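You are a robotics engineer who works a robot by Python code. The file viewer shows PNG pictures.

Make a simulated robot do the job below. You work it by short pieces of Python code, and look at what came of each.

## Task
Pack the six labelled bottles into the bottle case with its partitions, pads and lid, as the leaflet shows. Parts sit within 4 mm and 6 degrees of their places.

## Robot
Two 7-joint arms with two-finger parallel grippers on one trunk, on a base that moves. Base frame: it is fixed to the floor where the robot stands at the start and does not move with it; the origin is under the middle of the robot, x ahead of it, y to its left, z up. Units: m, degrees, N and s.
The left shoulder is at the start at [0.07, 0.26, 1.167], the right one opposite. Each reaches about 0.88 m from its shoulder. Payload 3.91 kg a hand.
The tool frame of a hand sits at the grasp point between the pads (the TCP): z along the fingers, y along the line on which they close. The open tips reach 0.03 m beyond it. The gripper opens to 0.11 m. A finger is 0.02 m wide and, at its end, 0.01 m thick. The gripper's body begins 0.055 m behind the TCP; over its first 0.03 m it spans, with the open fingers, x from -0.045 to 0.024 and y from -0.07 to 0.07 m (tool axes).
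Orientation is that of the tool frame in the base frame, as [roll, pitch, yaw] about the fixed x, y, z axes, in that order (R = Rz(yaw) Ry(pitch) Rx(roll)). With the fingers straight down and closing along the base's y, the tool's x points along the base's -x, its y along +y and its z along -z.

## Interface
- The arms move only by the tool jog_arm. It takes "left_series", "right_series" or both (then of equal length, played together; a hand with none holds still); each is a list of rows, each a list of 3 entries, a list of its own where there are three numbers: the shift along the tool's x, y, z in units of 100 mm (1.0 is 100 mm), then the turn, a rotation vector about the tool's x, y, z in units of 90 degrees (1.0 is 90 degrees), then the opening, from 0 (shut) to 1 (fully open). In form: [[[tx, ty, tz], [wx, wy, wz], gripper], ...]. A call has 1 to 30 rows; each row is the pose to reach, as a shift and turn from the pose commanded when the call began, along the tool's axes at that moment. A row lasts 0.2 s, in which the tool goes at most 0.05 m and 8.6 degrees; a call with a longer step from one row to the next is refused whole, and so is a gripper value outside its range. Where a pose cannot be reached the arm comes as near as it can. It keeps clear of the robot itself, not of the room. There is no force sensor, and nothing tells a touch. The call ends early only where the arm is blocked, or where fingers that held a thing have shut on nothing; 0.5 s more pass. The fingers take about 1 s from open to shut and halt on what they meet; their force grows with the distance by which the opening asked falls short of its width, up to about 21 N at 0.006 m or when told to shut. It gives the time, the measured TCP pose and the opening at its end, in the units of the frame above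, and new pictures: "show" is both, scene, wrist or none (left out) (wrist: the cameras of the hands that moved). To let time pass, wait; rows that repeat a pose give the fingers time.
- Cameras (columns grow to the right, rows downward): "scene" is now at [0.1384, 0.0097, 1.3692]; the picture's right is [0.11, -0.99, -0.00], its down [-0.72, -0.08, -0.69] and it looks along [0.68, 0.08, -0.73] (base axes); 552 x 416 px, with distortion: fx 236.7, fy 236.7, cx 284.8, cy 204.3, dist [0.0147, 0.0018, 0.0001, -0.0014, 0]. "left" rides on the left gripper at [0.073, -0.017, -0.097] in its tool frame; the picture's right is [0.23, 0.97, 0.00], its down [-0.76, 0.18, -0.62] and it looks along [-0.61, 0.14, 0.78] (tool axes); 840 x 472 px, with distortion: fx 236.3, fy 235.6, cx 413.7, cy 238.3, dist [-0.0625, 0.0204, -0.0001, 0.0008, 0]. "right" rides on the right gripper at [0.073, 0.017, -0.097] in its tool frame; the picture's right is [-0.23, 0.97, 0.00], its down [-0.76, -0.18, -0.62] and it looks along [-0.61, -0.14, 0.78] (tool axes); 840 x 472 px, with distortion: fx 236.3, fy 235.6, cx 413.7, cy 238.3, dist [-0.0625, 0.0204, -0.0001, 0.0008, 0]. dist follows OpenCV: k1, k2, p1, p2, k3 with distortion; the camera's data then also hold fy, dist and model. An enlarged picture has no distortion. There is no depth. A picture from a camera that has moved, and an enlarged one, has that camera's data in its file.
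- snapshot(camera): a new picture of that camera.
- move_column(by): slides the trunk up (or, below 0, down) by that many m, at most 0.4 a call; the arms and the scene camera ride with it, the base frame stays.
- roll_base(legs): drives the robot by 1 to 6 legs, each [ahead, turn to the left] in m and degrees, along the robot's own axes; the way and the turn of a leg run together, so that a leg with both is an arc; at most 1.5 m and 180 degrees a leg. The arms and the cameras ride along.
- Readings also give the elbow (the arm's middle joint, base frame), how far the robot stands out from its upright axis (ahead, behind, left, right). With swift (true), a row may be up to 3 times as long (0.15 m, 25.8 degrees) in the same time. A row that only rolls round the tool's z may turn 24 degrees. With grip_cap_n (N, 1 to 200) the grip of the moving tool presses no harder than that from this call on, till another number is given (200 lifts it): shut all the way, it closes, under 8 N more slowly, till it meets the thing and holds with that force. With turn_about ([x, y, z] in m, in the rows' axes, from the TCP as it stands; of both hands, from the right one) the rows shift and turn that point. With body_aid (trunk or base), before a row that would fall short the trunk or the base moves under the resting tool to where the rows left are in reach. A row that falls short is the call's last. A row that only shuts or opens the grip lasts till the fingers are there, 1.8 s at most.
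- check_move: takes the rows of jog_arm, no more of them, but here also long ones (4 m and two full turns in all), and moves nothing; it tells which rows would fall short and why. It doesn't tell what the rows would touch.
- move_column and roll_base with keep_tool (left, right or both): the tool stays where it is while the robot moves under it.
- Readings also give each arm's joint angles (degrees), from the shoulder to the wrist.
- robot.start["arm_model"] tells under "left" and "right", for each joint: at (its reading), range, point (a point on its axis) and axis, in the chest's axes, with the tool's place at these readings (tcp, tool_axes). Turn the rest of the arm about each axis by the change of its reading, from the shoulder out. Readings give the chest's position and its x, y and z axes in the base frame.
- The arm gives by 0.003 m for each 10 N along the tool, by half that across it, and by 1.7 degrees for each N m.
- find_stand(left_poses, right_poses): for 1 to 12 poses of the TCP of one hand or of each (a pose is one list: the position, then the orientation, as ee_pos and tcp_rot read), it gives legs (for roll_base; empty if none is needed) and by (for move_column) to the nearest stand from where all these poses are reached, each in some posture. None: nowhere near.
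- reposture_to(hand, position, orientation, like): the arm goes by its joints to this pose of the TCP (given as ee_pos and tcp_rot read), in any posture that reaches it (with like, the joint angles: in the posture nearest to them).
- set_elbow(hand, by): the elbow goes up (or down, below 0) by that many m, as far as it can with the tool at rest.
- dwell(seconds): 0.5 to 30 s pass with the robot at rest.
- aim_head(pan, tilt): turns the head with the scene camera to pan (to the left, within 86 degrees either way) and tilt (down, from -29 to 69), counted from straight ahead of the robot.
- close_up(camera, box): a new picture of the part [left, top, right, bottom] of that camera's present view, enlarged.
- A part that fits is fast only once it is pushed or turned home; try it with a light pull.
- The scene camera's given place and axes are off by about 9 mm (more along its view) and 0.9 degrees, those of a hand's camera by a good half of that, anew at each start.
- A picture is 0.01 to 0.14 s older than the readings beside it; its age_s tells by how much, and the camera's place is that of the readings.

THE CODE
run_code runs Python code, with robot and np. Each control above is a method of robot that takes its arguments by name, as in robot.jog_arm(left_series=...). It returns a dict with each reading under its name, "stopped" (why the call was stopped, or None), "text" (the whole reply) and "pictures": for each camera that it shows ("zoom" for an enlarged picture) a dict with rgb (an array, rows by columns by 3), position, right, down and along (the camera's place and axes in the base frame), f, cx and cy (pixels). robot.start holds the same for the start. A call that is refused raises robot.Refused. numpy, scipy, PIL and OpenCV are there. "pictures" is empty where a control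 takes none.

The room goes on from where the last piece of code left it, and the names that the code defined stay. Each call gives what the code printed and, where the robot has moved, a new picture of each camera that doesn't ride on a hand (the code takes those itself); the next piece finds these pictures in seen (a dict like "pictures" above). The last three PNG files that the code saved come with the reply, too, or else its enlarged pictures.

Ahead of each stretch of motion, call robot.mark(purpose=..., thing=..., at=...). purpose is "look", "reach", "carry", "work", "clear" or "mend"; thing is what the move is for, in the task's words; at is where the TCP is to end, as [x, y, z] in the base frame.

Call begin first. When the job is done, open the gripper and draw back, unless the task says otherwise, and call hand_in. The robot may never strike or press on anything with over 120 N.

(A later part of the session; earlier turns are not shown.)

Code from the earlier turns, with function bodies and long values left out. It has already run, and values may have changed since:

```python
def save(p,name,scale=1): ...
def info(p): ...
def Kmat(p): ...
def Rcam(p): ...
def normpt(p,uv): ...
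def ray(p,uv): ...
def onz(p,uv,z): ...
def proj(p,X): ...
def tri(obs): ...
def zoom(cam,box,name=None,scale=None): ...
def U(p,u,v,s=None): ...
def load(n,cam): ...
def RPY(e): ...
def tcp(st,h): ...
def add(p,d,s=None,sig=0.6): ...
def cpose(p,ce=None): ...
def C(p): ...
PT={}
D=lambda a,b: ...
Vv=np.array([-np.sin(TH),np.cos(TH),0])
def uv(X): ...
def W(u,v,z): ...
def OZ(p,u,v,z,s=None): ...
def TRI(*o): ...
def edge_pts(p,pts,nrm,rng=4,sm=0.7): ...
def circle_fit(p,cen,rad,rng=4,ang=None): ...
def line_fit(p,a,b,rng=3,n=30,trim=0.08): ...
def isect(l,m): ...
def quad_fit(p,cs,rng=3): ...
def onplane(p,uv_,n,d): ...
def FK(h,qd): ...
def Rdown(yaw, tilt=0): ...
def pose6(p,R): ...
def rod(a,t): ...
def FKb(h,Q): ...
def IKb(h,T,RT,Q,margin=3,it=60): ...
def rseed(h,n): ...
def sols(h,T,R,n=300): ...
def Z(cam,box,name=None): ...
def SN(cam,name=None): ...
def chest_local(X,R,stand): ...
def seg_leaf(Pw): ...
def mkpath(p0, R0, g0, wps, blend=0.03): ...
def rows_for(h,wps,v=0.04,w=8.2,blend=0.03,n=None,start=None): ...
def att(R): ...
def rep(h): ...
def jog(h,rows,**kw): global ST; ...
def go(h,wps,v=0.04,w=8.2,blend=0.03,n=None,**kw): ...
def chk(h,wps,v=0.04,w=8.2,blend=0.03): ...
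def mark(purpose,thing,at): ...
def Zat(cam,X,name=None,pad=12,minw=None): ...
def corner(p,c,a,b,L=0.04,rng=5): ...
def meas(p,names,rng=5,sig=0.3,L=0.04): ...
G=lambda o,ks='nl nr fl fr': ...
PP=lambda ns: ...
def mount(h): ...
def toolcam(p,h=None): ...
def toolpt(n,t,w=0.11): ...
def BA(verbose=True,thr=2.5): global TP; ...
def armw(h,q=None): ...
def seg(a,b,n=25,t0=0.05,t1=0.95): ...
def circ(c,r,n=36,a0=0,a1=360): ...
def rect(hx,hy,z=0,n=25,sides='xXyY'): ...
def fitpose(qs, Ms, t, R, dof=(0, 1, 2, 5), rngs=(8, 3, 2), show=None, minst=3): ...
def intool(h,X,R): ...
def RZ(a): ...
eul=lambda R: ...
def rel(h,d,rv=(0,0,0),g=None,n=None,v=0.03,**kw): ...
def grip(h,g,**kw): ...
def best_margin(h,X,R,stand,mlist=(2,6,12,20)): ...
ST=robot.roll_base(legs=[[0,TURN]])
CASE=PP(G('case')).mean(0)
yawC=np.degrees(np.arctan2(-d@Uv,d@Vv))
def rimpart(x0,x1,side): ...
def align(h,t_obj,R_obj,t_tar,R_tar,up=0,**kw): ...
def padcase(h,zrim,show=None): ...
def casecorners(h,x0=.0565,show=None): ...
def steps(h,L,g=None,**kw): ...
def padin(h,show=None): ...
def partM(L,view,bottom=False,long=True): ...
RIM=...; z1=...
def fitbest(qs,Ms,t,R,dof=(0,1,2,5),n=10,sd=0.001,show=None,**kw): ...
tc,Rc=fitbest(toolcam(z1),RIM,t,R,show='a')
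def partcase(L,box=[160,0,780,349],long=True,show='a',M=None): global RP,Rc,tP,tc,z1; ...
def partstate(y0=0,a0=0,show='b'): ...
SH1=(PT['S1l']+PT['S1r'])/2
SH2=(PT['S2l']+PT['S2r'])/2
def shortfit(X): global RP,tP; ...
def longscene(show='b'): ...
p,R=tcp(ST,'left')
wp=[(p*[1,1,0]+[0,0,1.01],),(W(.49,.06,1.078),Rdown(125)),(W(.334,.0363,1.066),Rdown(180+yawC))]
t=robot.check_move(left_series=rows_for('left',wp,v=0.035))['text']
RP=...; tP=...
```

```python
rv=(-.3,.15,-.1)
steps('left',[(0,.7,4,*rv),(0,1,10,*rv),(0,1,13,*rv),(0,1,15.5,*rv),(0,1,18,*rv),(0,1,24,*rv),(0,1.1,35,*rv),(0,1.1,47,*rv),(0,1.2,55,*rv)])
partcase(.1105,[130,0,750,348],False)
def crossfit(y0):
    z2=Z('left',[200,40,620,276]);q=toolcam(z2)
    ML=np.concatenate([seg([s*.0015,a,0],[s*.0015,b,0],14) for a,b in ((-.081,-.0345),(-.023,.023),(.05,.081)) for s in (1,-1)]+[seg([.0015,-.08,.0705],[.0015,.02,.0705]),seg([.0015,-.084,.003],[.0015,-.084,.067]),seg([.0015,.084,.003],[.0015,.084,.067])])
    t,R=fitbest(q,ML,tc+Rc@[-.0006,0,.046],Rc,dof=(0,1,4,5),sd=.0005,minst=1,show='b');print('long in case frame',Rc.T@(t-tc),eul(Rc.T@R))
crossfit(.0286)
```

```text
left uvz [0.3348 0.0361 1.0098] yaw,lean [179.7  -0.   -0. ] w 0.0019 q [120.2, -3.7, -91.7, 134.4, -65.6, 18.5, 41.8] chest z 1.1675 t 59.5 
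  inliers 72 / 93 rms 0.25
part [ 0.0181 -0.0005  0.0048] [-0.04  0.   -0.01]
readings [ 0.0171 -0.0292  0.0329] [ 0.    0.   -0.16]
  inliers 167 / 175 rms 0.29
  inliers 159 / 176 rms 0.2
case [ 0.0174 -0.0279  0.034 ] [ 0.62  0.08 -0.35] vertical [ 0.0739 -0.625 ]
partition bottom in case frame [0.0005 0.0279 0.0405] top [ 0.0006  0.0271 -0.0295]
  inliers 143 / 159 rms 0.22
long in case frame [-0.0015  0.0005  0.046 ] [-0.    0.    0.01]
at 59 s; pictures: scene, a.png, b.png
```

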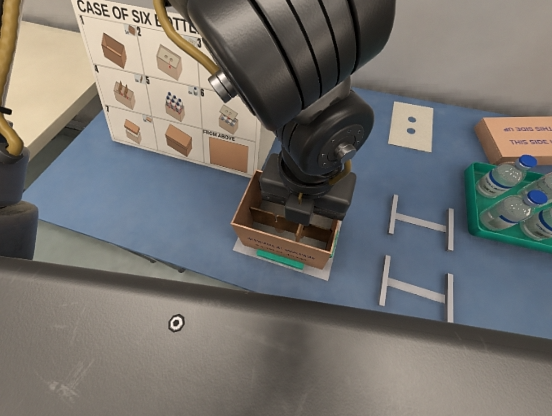

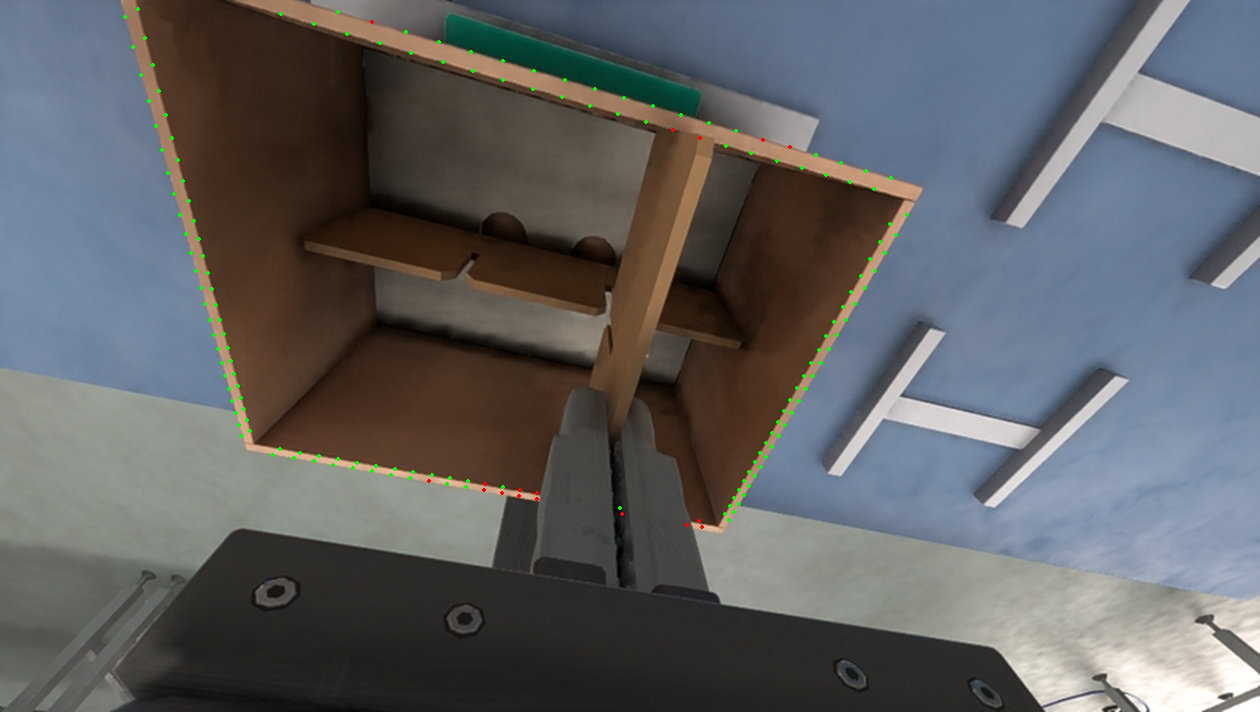

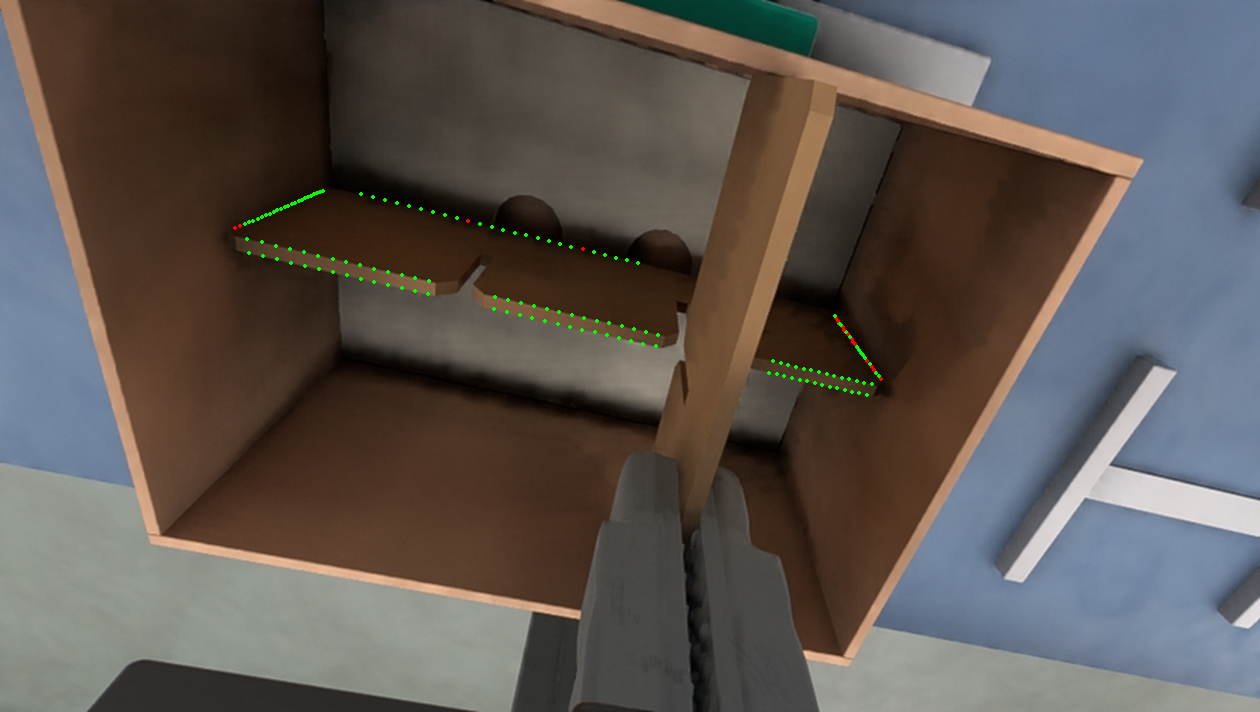

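```python
z2=Z('left',[200,40,620,276]);q=toolcam(z2)
ML=np.concatenate([seg([s*.0015,a,0],[s*.0015,b,0],14) for a,b in ((-.081,-.0345),(-.023,.023),(.05,.081)) for s in (1,-1)]+[seg([.0015,-.08,.0705],[.0015,.02,.0705]),seg([.0015,-.084,.003],[.0015,-.084,.067]),seg([.0015,.084,.003],[.0015,.084,.067])])
t,R=intool('left',CASE,Rdown(180+yawC))
a,Ra=fitbest(toolcam(z1),RIM,tc,R);print('case',a,eul(Ra))
a,Ra=fitbest(q,ML,tc+[-.0015,0,.046],R,dof=(0,1,2,5),sd=.0005,minst=1);print('long',a,eul(Ra),'slot',a+Ra@[0,.0287,0])
zs=Z('scene',[260,185,352,254]);q=toolcam(zs,'left');save(zs,'a.png',2)
MS=np.concatenate([seg([-.05525,s*.0015,.003],[-.05525,s*.0015,.03],15) for s in (1,-1)]+[seg([-.052,s*.0015,0],[-.035,s*.0015,0],8) for s in (1,-1)])
b,Rb_=fitbest(q,MS,tP,RP,dof=(1,),sd=.0005,minst=1);print('scene short',b)
ML2=np.concatenate([seg([s*.0015,a_,0],[s*.0015,b_,0],14) for a_,b_ in ((-.023,.02),(.04,.081)) for s in (1,-1)]+[seg([-.0015,.084,.003],[-.0015,.084,.067]),seg([-.0015,-.02,.0705],[-.0015,.08,.0705])])
c,Rc2=fitbest(q,ML2,a,Ra,dof=(0,1),sd=.0007,minst=1,show='a');print('scene long',c,'slot',c+Rc2@[0,.0287,0])
```

```text
inliers 167 / 175 rms 0.29
case [ 0.0174 -0.0285  0.0339] [ 0.    0.   -0.36]
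  inliers 143 / 159 rms 0.19
long [ 0.0162 -0.0286  0.0792] [ 0.    0.   -0.52] slot [0.0164 0.0001 0.0792]
  inliers 37 / 46 rms 0.23
scene short [ 0.0181 -0.0003  0.0048]
  inliers 83 / 99 rms 0.27
scene long [ 0.0162 -0.0284  0.0792] slot [0.0165 0.0003 0.0792]
at 59 s; pictures: a.png
```

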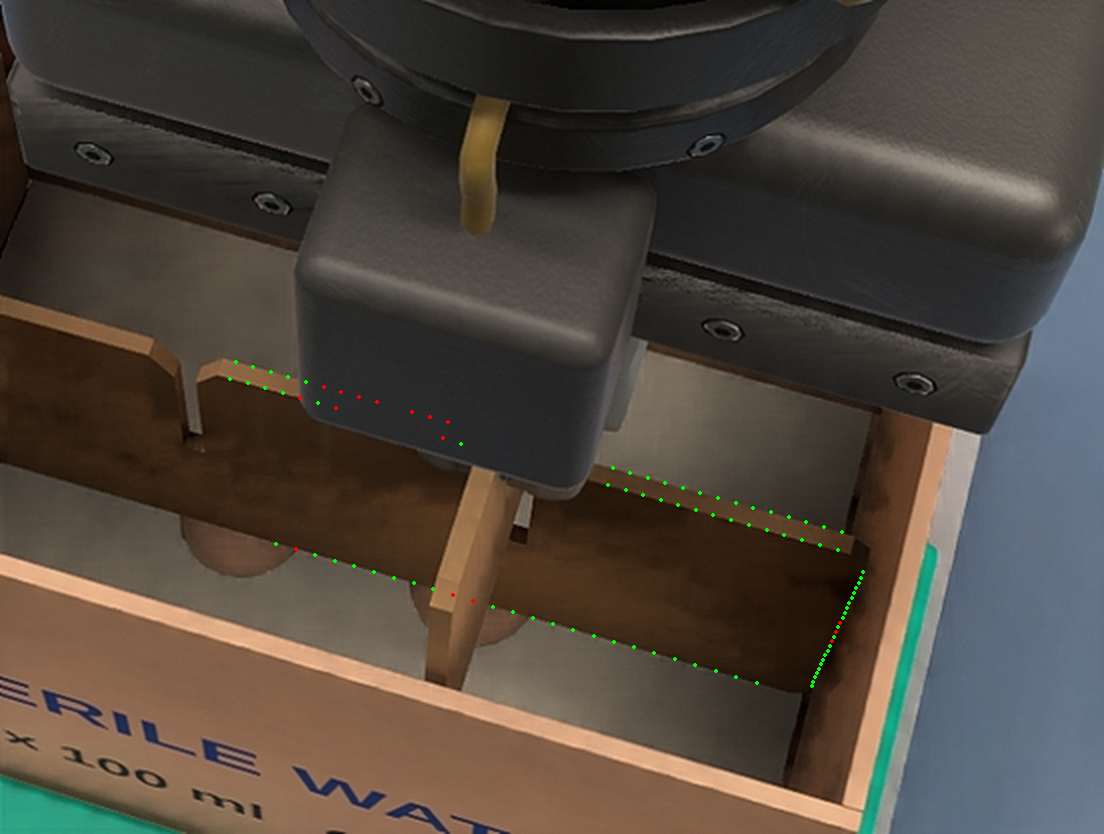

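```python
steps('left',[(-.6,.4,3),(-.7,.5,10),(-.7,.5,20),(-.7,.5,30),(-.7,.5,37),(-.7,.5,41),(-.7,.5,44),(-.7,.5,47),(-.7,.5,50)])
z2=Z('left',[130,0,750,348]);q=toolcam(z2);t,R=intool('left',CASE,Rdown(180+yawC));print('readings',t)
tc,Rc=fitbest(q,RIM,t,R);print('case',tc,eul(Rc))
a,Ra=fitbest(q,ML,tc+[-.001,0,.0455],R,dof=(0,1,4,5),sd=.0005,minst=1,show='a');print('long',a,eul(Ra),'slot',a+Ra@[0,.0287,0])
b,Rb_=fitbest(q,partM(.1105,'hand',False,False),tP,RP,dof=(0,1,5),sd=.0005,n=4,minst=1.5);print('part',b,eul(Rb_))
Zat('scene',PP(G('case')),'b.png',pad=6);
```

```text
left uvz [0.3352 0.0355 0.9616] yaw,lean [179.7   0.1   0.1] w 0.0019 q [114.0, -7.0, -97.2, 134.6, -66.2, 9.9, 42.3] chest z 1.1675 t 61.6 
readings [ 0.0167 -0.0298 -0.0152]
  inliers 101 / 111 rms 0.22
case [ 0.0181 -0.0296 -0.0152] [-0.1  -0.1  -0.37]
  inliers 146 / 159 rms 0.17
long [ 0.018  -0.0294  0.0303] [-0.09 -1.44 -0.55] slot [ 0.0183 -0.0007  0.0303]
  inliers 48 / 70 rms 0.25
part [ 0.0195 -0.0004  0.0048] [-0.04 -0.   -0.2 ]
at 62 s; pictures: scene, a.png, b.png
```

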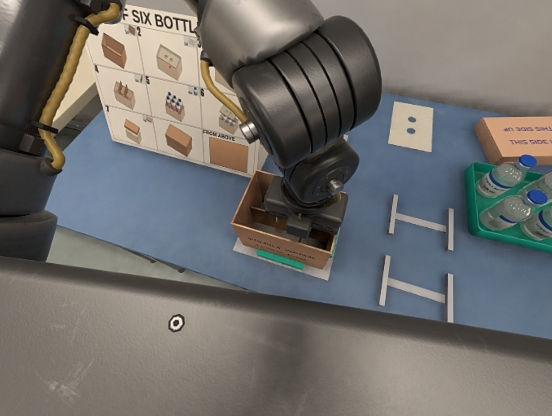

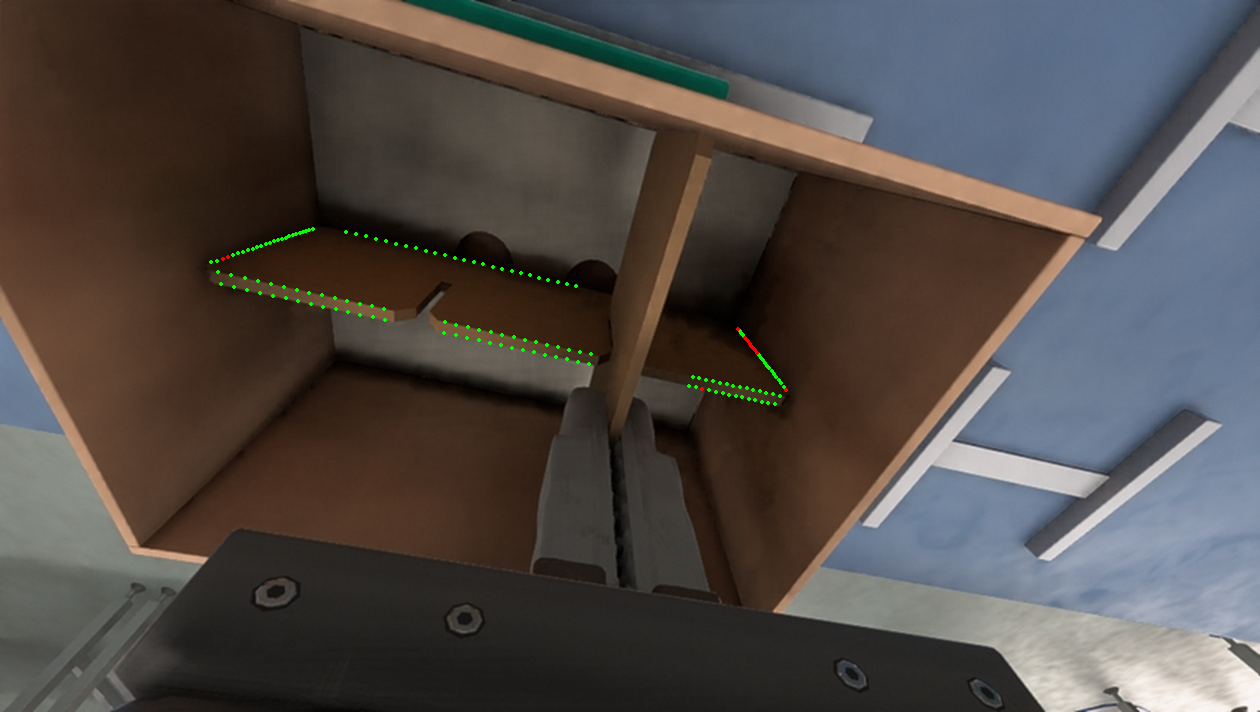

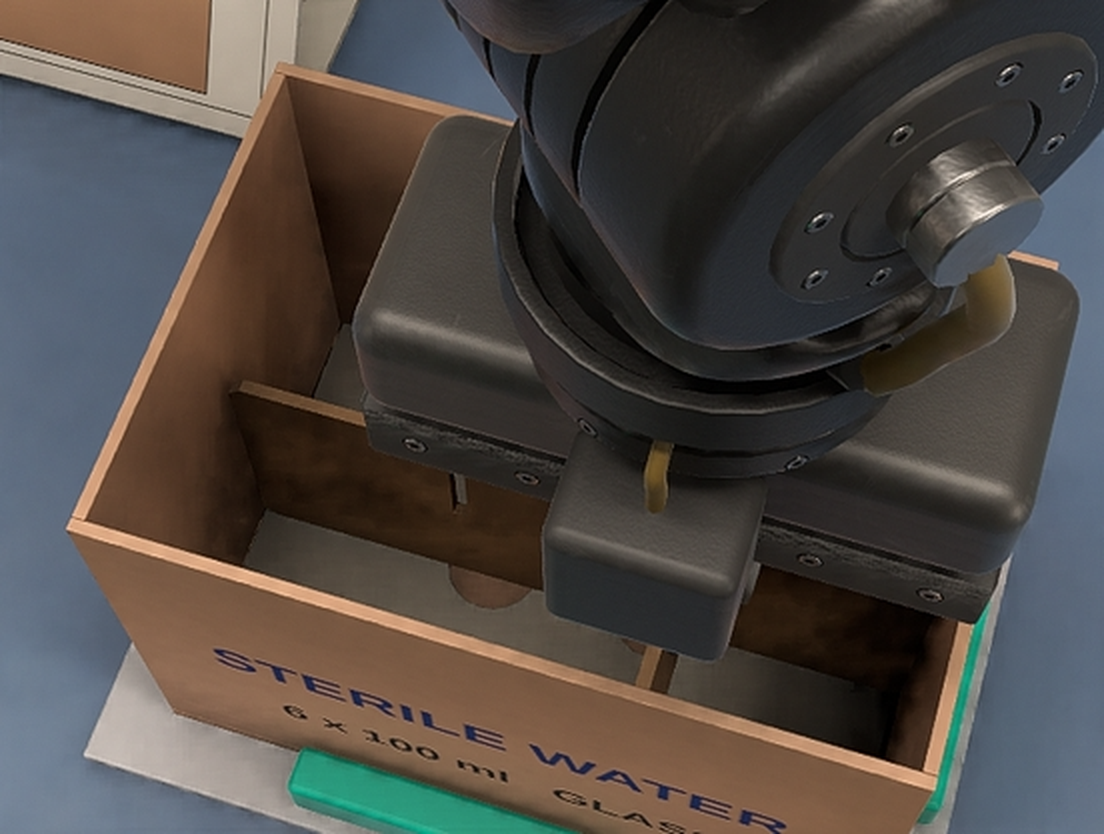

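```python
steps('left',[(-.2,-.1,4),(-.3,-.2,11),(-.3,-.2,18),(-.3,-.2,24),(-.3,-.2,26.8)])
z2=Z('left',[130,0,750,348]);q=toolcam(z2);t,R=intool('left',CASE,Rdown(180+yawC));print('readings',t)
tc,Rc=fitbest(q,RIM,t,R);print('case',tc,eul(Rc))
a,Ra=fitbest(q,ML,tc+[-.0005,0,.0455],R,dof=(0,1,2,5),sd=.0005,minst=1,show='a');print('long',a,eul(Ra),'slot',a+Ra@[0,.0287,0])
Z('left',[350,110,530,211],'b.png');
```

```text
left uvz [0.3345 0.0351 0.9368] yaw,lean [179.7   0.1   0.2] w 0.0019 q [110.8, -8.4, -100.2, 134.0, -66.7, 5.8, 42.0] chest z 1.1674 t 63.0 
readings [ 0.0174 -0.0303 -0.0399]
  inliers 59 / 72 rms 0.26
case [ 0.0157 -0.0296 -0.0392] [-0.2  -0.1  -0.39]
  inliers 140 / 158 rms 0.24
long [ 0.0164 -0.0308  0.0083] [-0.2  -0.1  -0.62] slot [ 0.0167 -0.0021  0.0082]
at 63 s; pictures: scene, a.png, b.png
```

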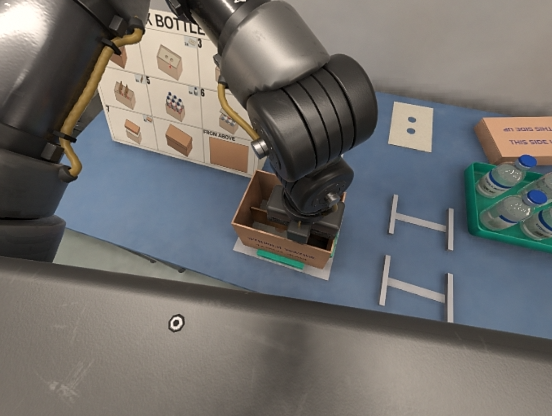

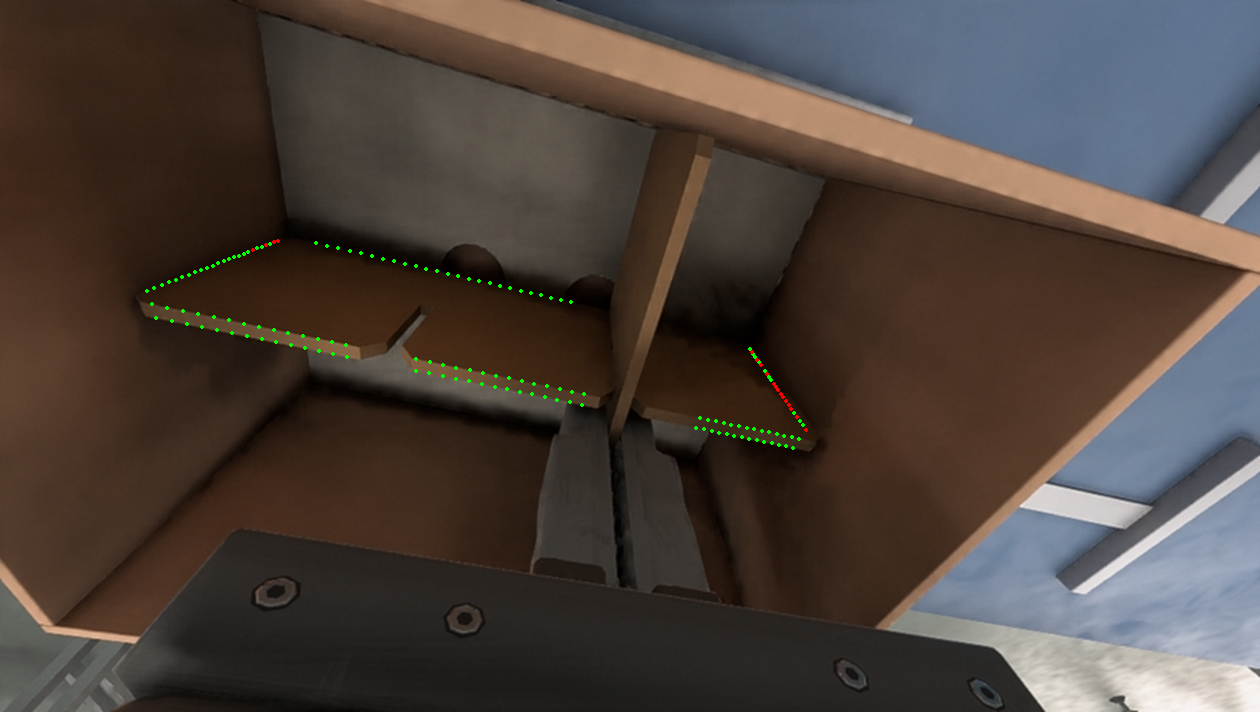

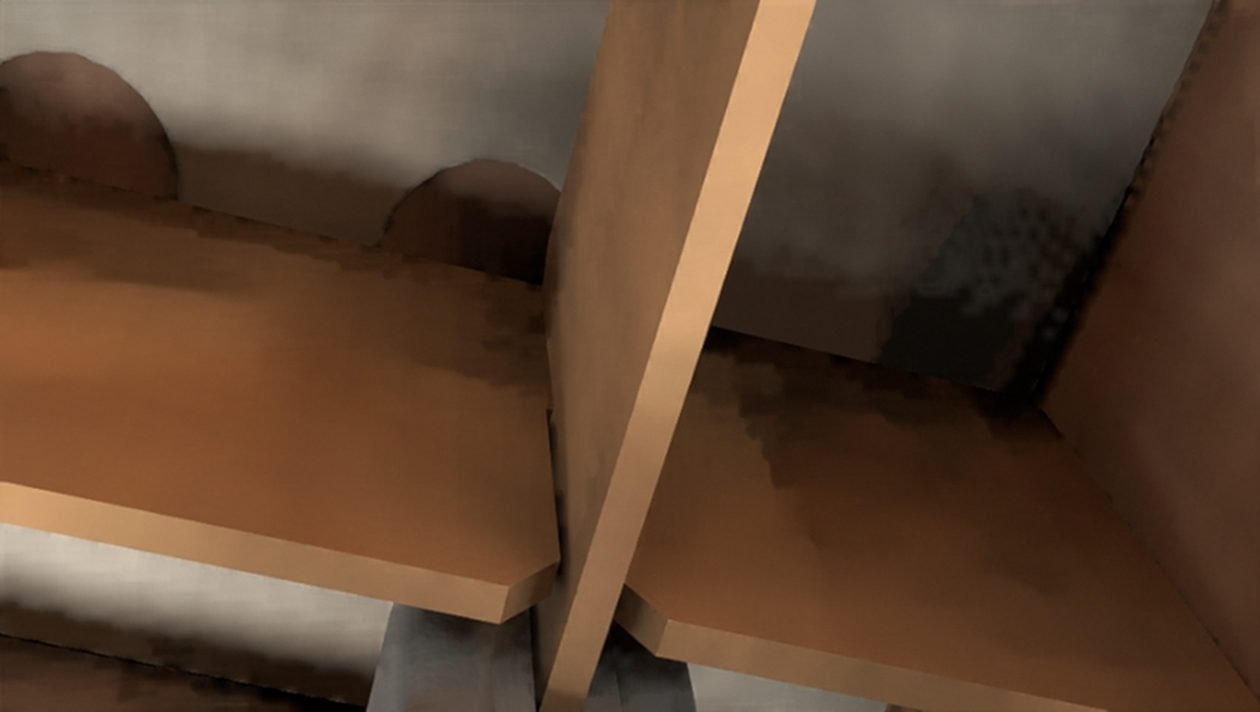

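```python
mark('clear','first short partition',W(.334,.036,1.035))
steps('left',[(0,-.3,-.8,0,0,0,0.006/.11),(0,-.3,-.8,0,0,0,0.02/.11)])
mark('reach','second short partition',SH2*[1,1,0]+[0,0,0.93])
p,R=tcp(ST,'left');X=SH2*[1,1,0]-Vv*0.018
go('left',[(p*[1,1,0]+[0,0,1.035],),(W(.54,.046,1.035),Rdown(100)),(X+[0,0,0.995],Rdown(90)),(X+[0,0,0.965],)])
shortfit(SH2);longscene(None)
def shortM(s):
    a=.05525;return np.concatenate([seg([-a+.003,y,0],[a-.003,y,0],30) for y in (.0015,-.0015)]+[seg([a,s*.0015,.003],[a,s*.0015,.06],15)])
zs=Zat('scene',PP(G('case')),pad=6);q=C(zs)
t2,R2=fitbest(q,shortM(1),W(.351,.036,.932),Rdown(180),dof=(1,2,5),minst=1.5,show='b');print('short',uv(t2),att(R2))
```

```text
left uvz [0.3342 0.0353 0.9352] yaw,lean [179.7   0.1  -0.4] w 0.02 q [110.4, -8.0, -100.3, 134.4, -66.5, 5.2, 42.0] chest z 1.1671 t 64.1 
left uvz [0.6011 0.0465 0.9652] yaw,lean [89.9 -0.3  0.3] w 0.02 q [114.8, -10.4, -122.8, 76.1, -59.1, 32.5, -101.4] chest z 1.1672 t 68.1 
[-0.0177 -0.0012  0.0408] [ 0.3  0.3 -0.1]
  inliers 66 / 72 rms 0.18
[-0.0171 -0.0008  0.0408] [ 0.3   0.3  -0.05]
  inliers 198 / 200 rms 0.28
scene case [0.3516 0.0642 0.9778] [179.9958   0.       0.    ]
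  inliers 137 / 153 rms 0.17
scene part [0.3514 0.0643 0.9318] [90.2759 -0.0158 -0.    ] rel [-0.0001  0.0001 -0.046 ]
  inliers 65 / 73 rms 0.18
short [0.351  0.0354 0.9334] [179.8361   0.       0.    ]
at 68 s; pictures: scene, a.png, b.png
```

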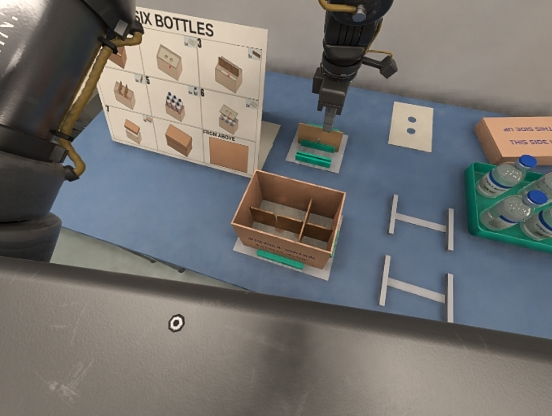

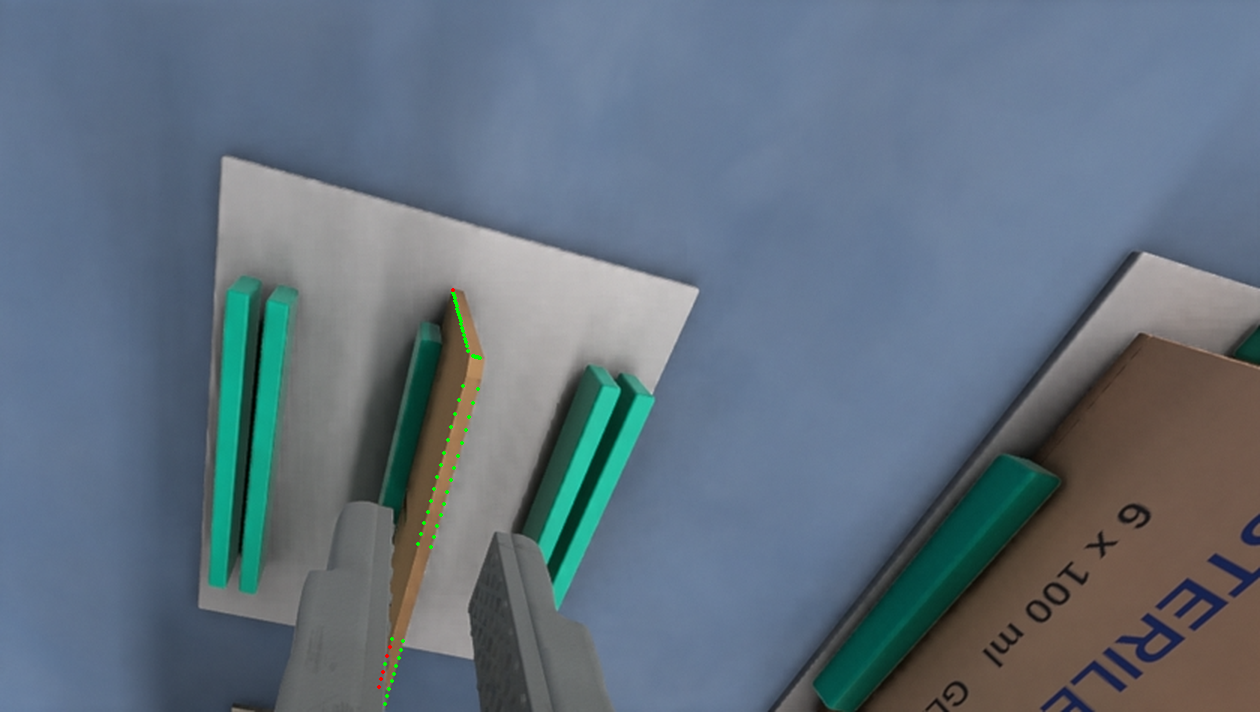

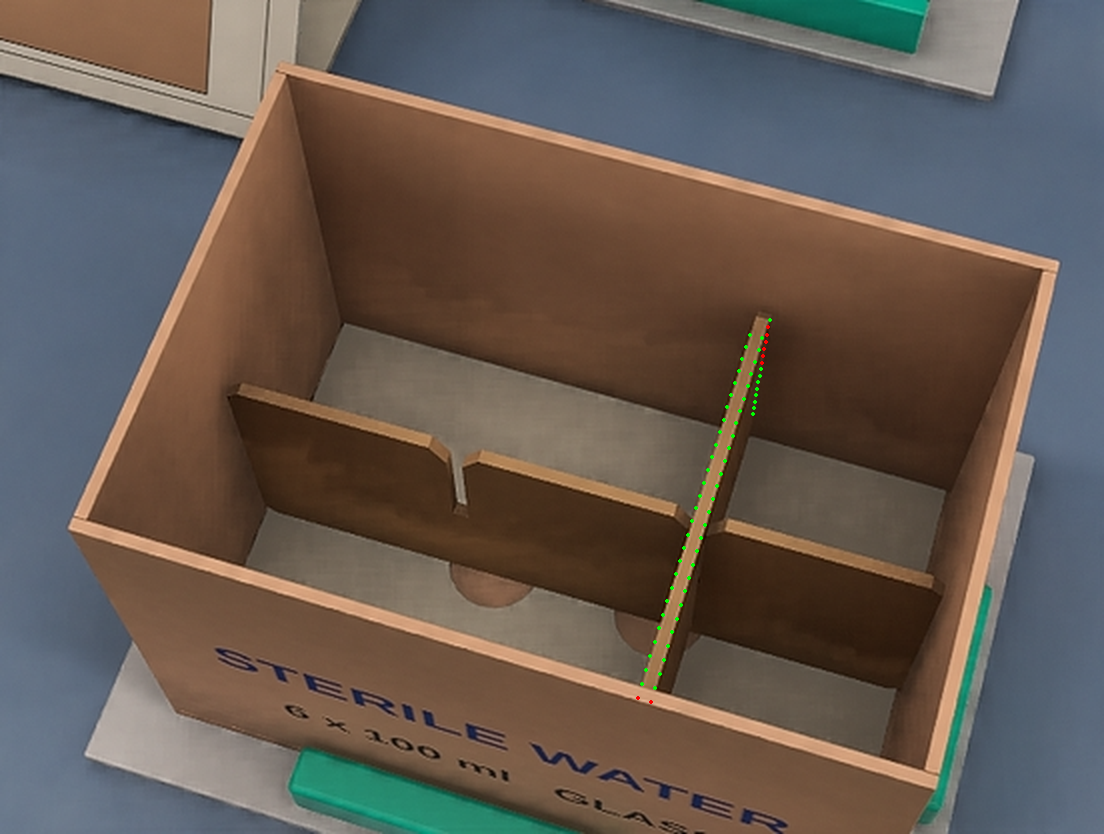

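```python
CASE=CASE+W(0.0004,-0.0004,0);yawC=0.0
rel('left',[0.0009,-0.0008,0.035],[0.15,0.15,0],g=0.014/0.11,v=0.02)
shortfit(SH2)
steps('left',[(0,float(np.clip((tP[1]+0.0003)*1000,-1,1)),0,0,0,0,0)]*2)
mark('carry','second short partition',W(.370,.0935,.937))
p,R=tcp(ST,'left')
wp=[(p*[1,1,0]+[0,0,1.01],),(W(.52,.07,1.075),Rdown(125)),(W(.3523-tP[0],.0933,1.064),Rdown(180+yawC))]
t=robot.check_move(left_series=rows_for('left',wp+[(W(.370,.0933,.935),)],v=0.035))['text'];print(t)
if 'short' not in t and ST['left_gripper_width']<0.004:
    go('left',wp,v=0.035);tP=np.array([tP[0],-.0003,tP[2]+.0003]);RP=np.eye(3)
    partcase(.1105,[160,0,760,337],False)
```

```text
left uvz [0.6018 0.0457 0.9299] yaw,lean [89.9  0.3 -0. ] w 0.0145 q [111.1, -10.3, -123.8, 76.5, -57.3, 28.2, -100.6] chest z 1.1672 t 69.6 
[-0.0187 -0.0002  0.0054] [-0.3 -0.  -0.1]
  inliers 49 / 56 rms 0.15
[-0.0175  0.0001  0.0054] [-0.3   0.    0.01]
left uvz [0.6018 0.0455 0.9299] yaw,lean [89.8  0.2 -0. ] w 0.0022 q [111.1, -10.4, -123.8, 76.4, -57.3, 28.3, -100.7] chest z 1.1672 t 70.3 
every row is in reach
left uvz [0.3694 0.0902 1.0645] yaw,lean [-179.5    0.1    0.1] w 0.0022 q [126.5, 8.9, -92.4, 132.8, -66.4, 28.0, 29.9] chest z 1.1667 t 74.6 
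  inliers 63 / 82 rms 0.23
part [-0.0176 -0.0002  0.0057] [ 0.06  0.   -0.06]
readings [-0.0173  0.0254  0.0876] [-0.1 -0.1  0.5]
  inliers 163 / 183 rms 0.17
  inliers 162 / 183 rms 0.15
case [-0.017   0.0272  0.0877] [ 0.04 -0.16  0.34] vertical [-0.1591 -0.0413]
partition bottom in case frame [-0.0008 -0.0274 -0.012 ] top [-0.001  -0.0274 -0.082 ]
at 75 s; pictures: scene, a.png
```

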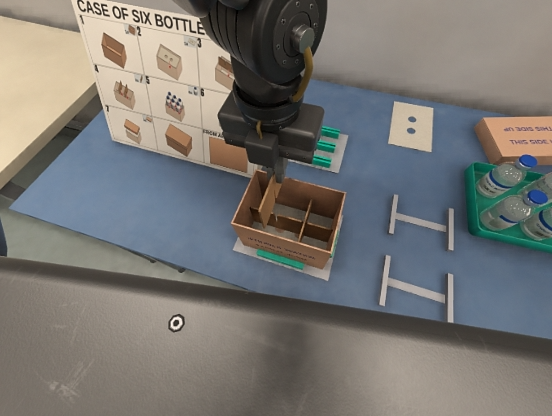

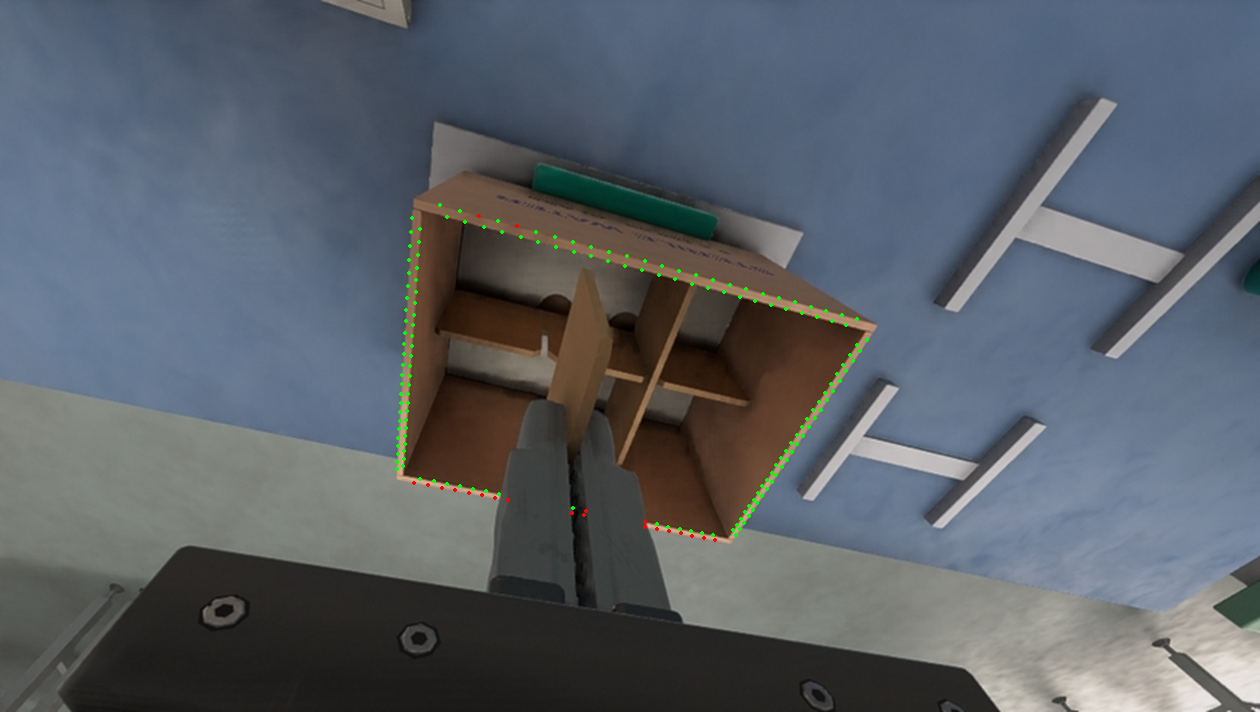

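```python
rv=(0,-.1,.3)
steps('left',[(.3,-.9,4,*rv),(.4,-1.2,9,*rv),(.4,-1.2,12.5,*rv),(.4,-1.2,16,*rv),(.3,-1.2,23,*rv),(.3,-1.2,35,*rv),(.2,-1.2,46,*rv),(.2,-1.2,53,*rv)])
def cross2():
    z2=Z('left',[200,70,700,351]);q=toolcam(z2);t,R=intool('left',CASE,Rdown(180+yawC));print('readings',t)
    tc,Rc=fitbest(q,RIM,t,R);print('case',tc,eul(Rc))
    ML=np.concatenate([seg([s*.0015,a,0],[s*.0015,b,0],14) for a,b in ((-.081,-.045),(0,.023),(.036,.081)) for s in (1,-1)]+[seg([.0015,-.08,.0705],[.0015,-.04,.0705]),seg([.0015,-.084,.003],[.0015,-.084,.067]),seg([.0015,.084,.003],[.0015,.084,.067])])
    a,Ra=fitbest(q,ML,tc+Rc@[0,0,.0455],Rc,dof=(0,1,5),sd=.0005,minst=1,show='a');print('long',a,eul(Ra),'slot',a+Ra@[0,-.0287,0])
    b,Rb_=fitbest(q,partM(.1105,'hand',False,False),tP,RP,dof=(0,1,5),sd=.0005,n=4,minst=1.5);print('part',b,eul(Rb_))
    Zat('scene',PP(G('case')),'b.png',pad=6)
cross2()
```

```text
left uvz [0.3698 0.093  1.0115] yaw,lean [179.9  -0.5   0. ] w 0.0022 q [119.8, 6.9, -96.5, 134.9, -66.5, 19.1, 30.6] chest z 1.1667 t 76.6 
readings [-0.017   0.0282  0.0348]
  inliers 156 / 187 rms 0.25
case [-0.0172  0.0295  0.0354] [-0.    0.5  -0.19]
  inliers 132 / 159 rms 0.26
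long [-0.0179  0.0296  0.0809] [-0.    0.5  -0.45] slot [-0.0181  0.0009  0.0809]
  inliers 30 / 57 rms 0.32
part [-0.0176 -0.0001  0.0057] [ 0.06  0.   -0.04]
at 77 s; pictures: scene, a.png, b.png
```

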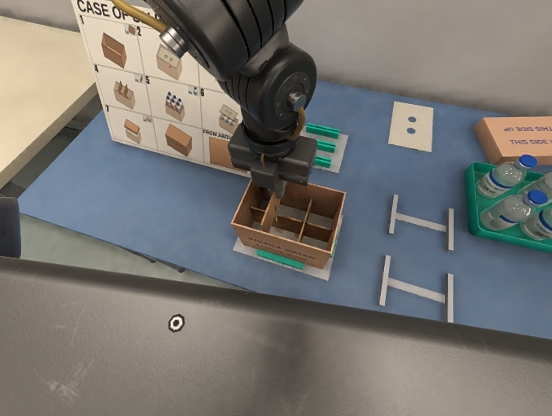

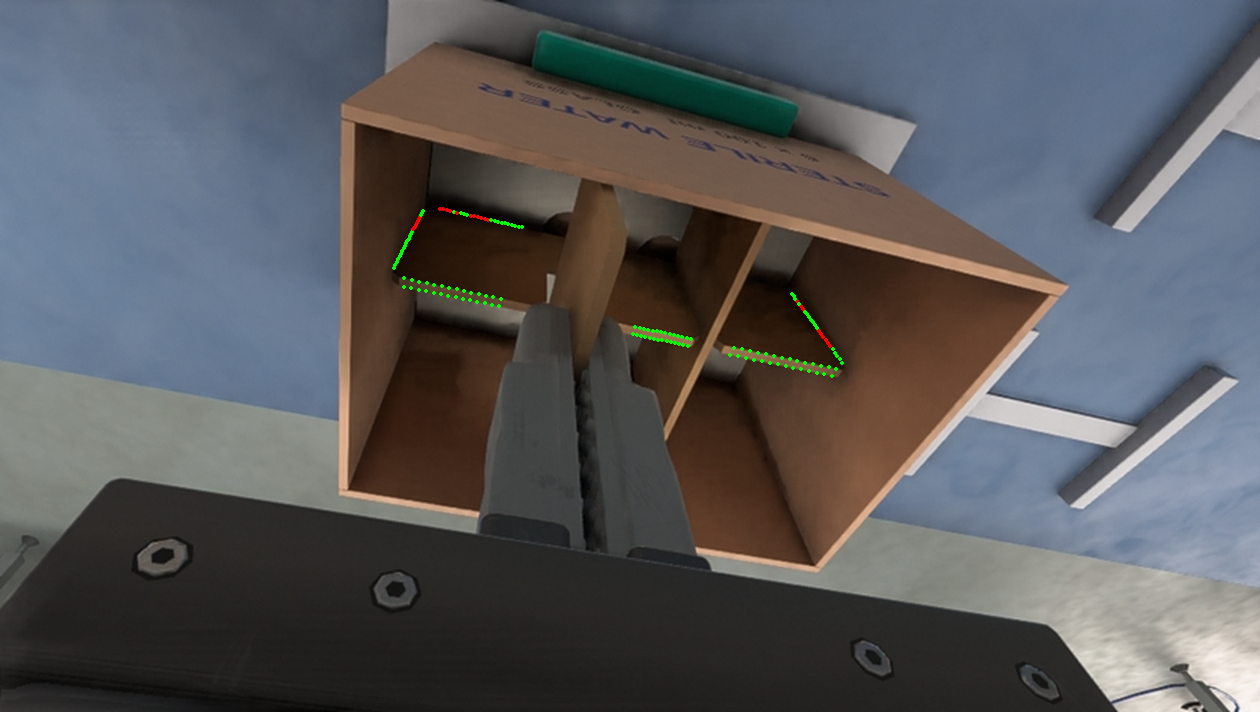

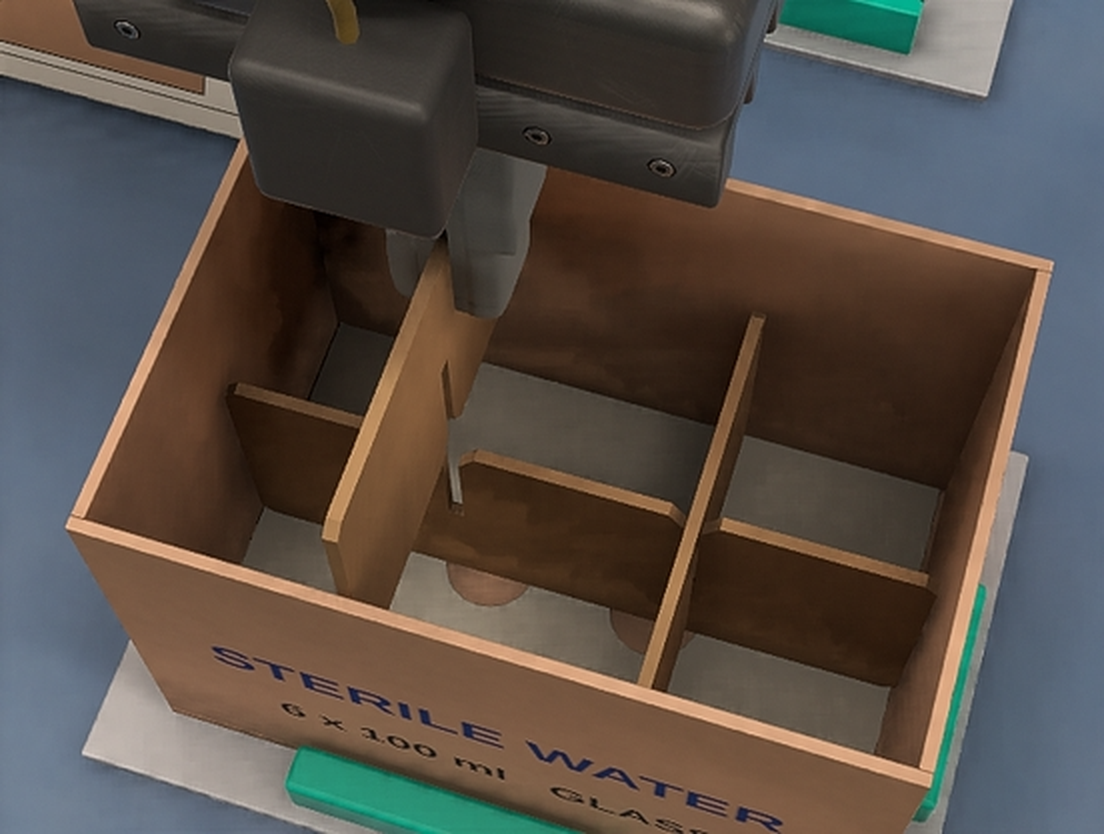

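```python
rv=(0,.25,-.1)
steps('left',[(-.2,.6,3,*rv),(-.2,.7,8,*rv),(-.1,.7,16,*rv),(0,.6,28,*rv),(0,.6,37,*rv),(0,.5,42,*rv),(0,.5,47,*rv),(0,.4,55,*rv),(.1,.3,65,*rv),(.1,.3,73,*rv),(.1,.3,76.5,*rv)])
cross2()
```

```text
left uvz [0.3703 0.093  0.9362] yaw,lean [179.9   0.    0.1] w 0.0022 q [110.3, 2.9, -104.2, 134.9, -66.8, 5.5, 30.9] chest z 1.1677 t 79.1 
readings [-0.0178  0.0281 -0.0407]
  inliers 63 / 73 rms 0.28
case [-0.0171  0.0286 -0.0398] [-0.1  -0.   -0.21]
  inliers 105 / 152 rms 0.24
long [-0.0178  0.0284  0.0057] [-0.1  -0.   -0.15] slot [-0.0179 -0.0003  0.0058]
  inliers 14 / 32 rms 0.3
part [-0.0183  0.0005  0.0057] [ 0.06  0.   -1.42]
at 79 s; pictures: scene, a.png, b.png
```

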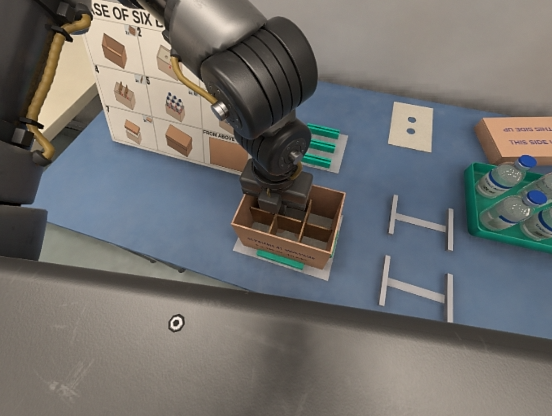

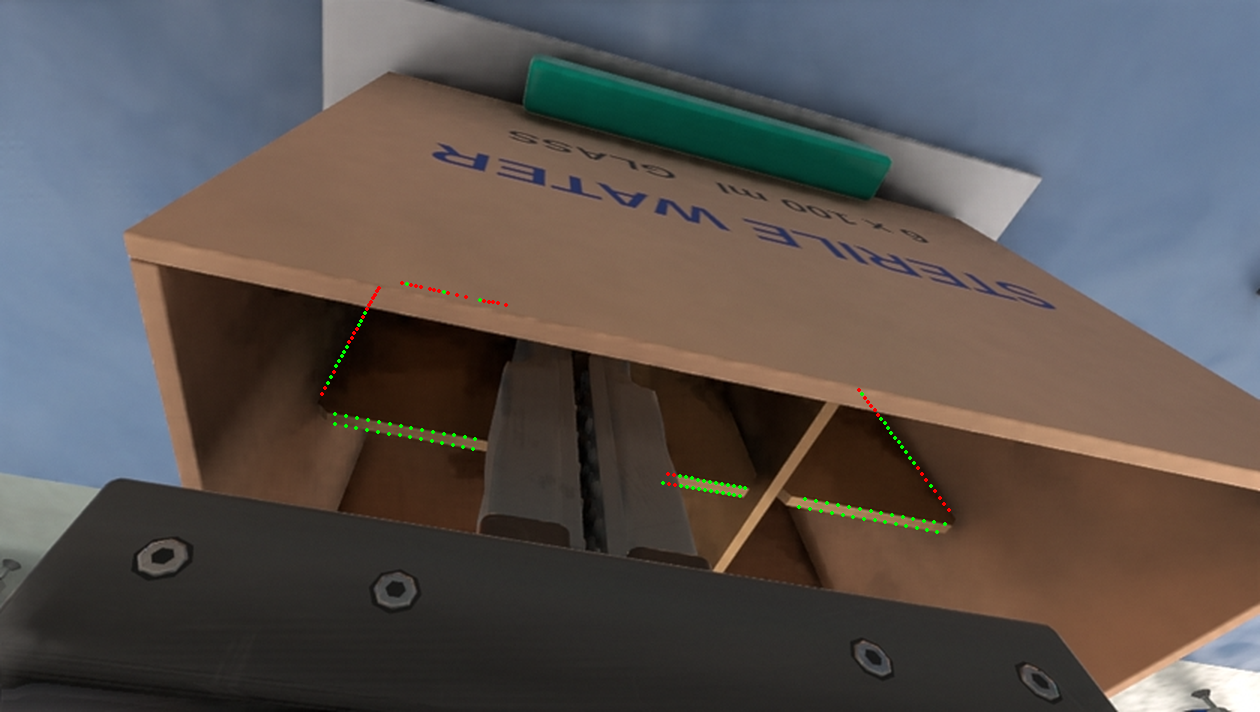

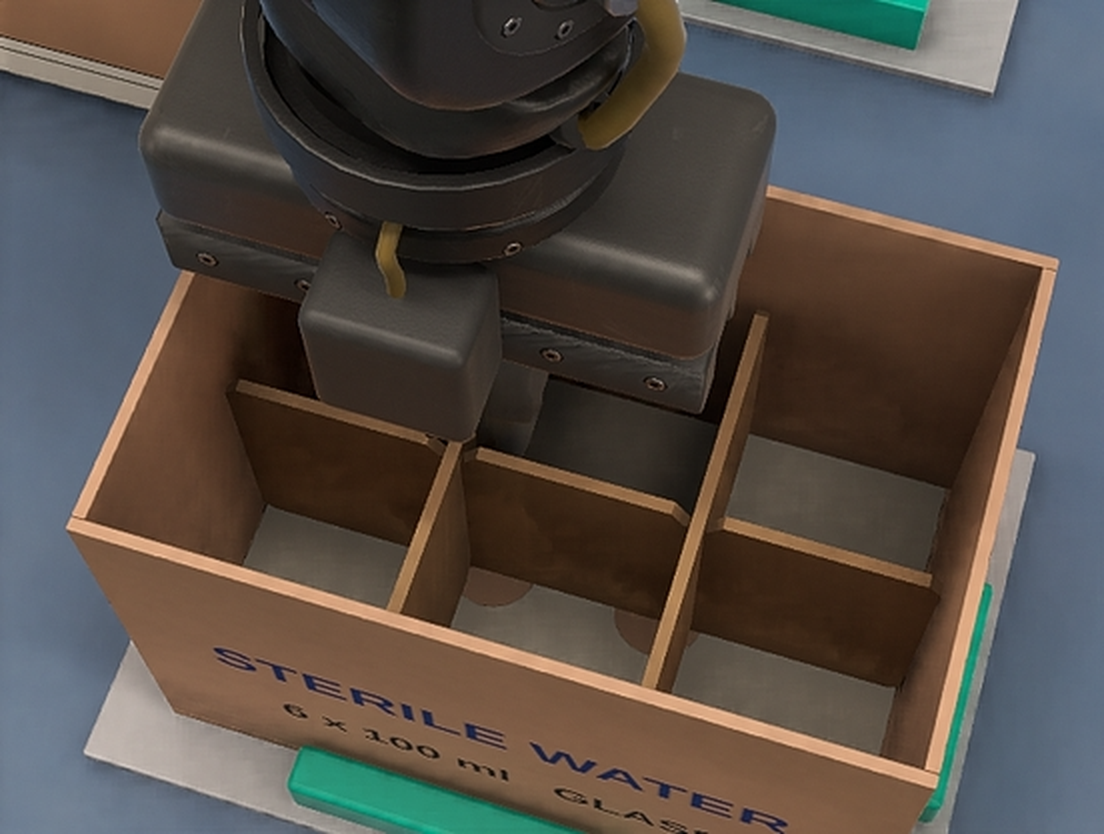

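```python
park=W(.43,.35,1.04)
mark('clear','second short partition',park)
steps('left',[(0,0,-.8,0,0,0,0.006/.11),(0,0,-.8,0,0,0,0.02/.11)])
p,R=tcp(ST,'left');wp=[(p*[1,1,0]+[0,0,1.04],),(park,Rdown(190))]
t=robot.check_move(left_series=rows_for('left',wp))['text'];print(t)
if 'short' not in t: go('left',wp)
zs=Zat('scene',PP(G('case')),'a.png',pad=6);zl=Zat('left',PP(G('case')),'b.png');R1=SN('right','c.png')
```

```text
left uvz [0.3704 0.0927 0.9359] yaw,lean [-179.7    0.1    0.2] w 0.0202 q [110.3, 2.8, -104.2, 134.7, -66.8, 5.6, 31.3] chest z 1.1676 t 80.3 
every row is in reach
left uvz [0.4301 0.3488 1.0391] yaw,lean [-170.2    -0.2    -0.03] w 0.0202 q [131.0, 43.8, -119.0, 126.3, -73.9, 23.8, -11.4] chest z 1.1675 t 83.0
at 83 s; pictures: scene, a.png, b.png, c.png
```

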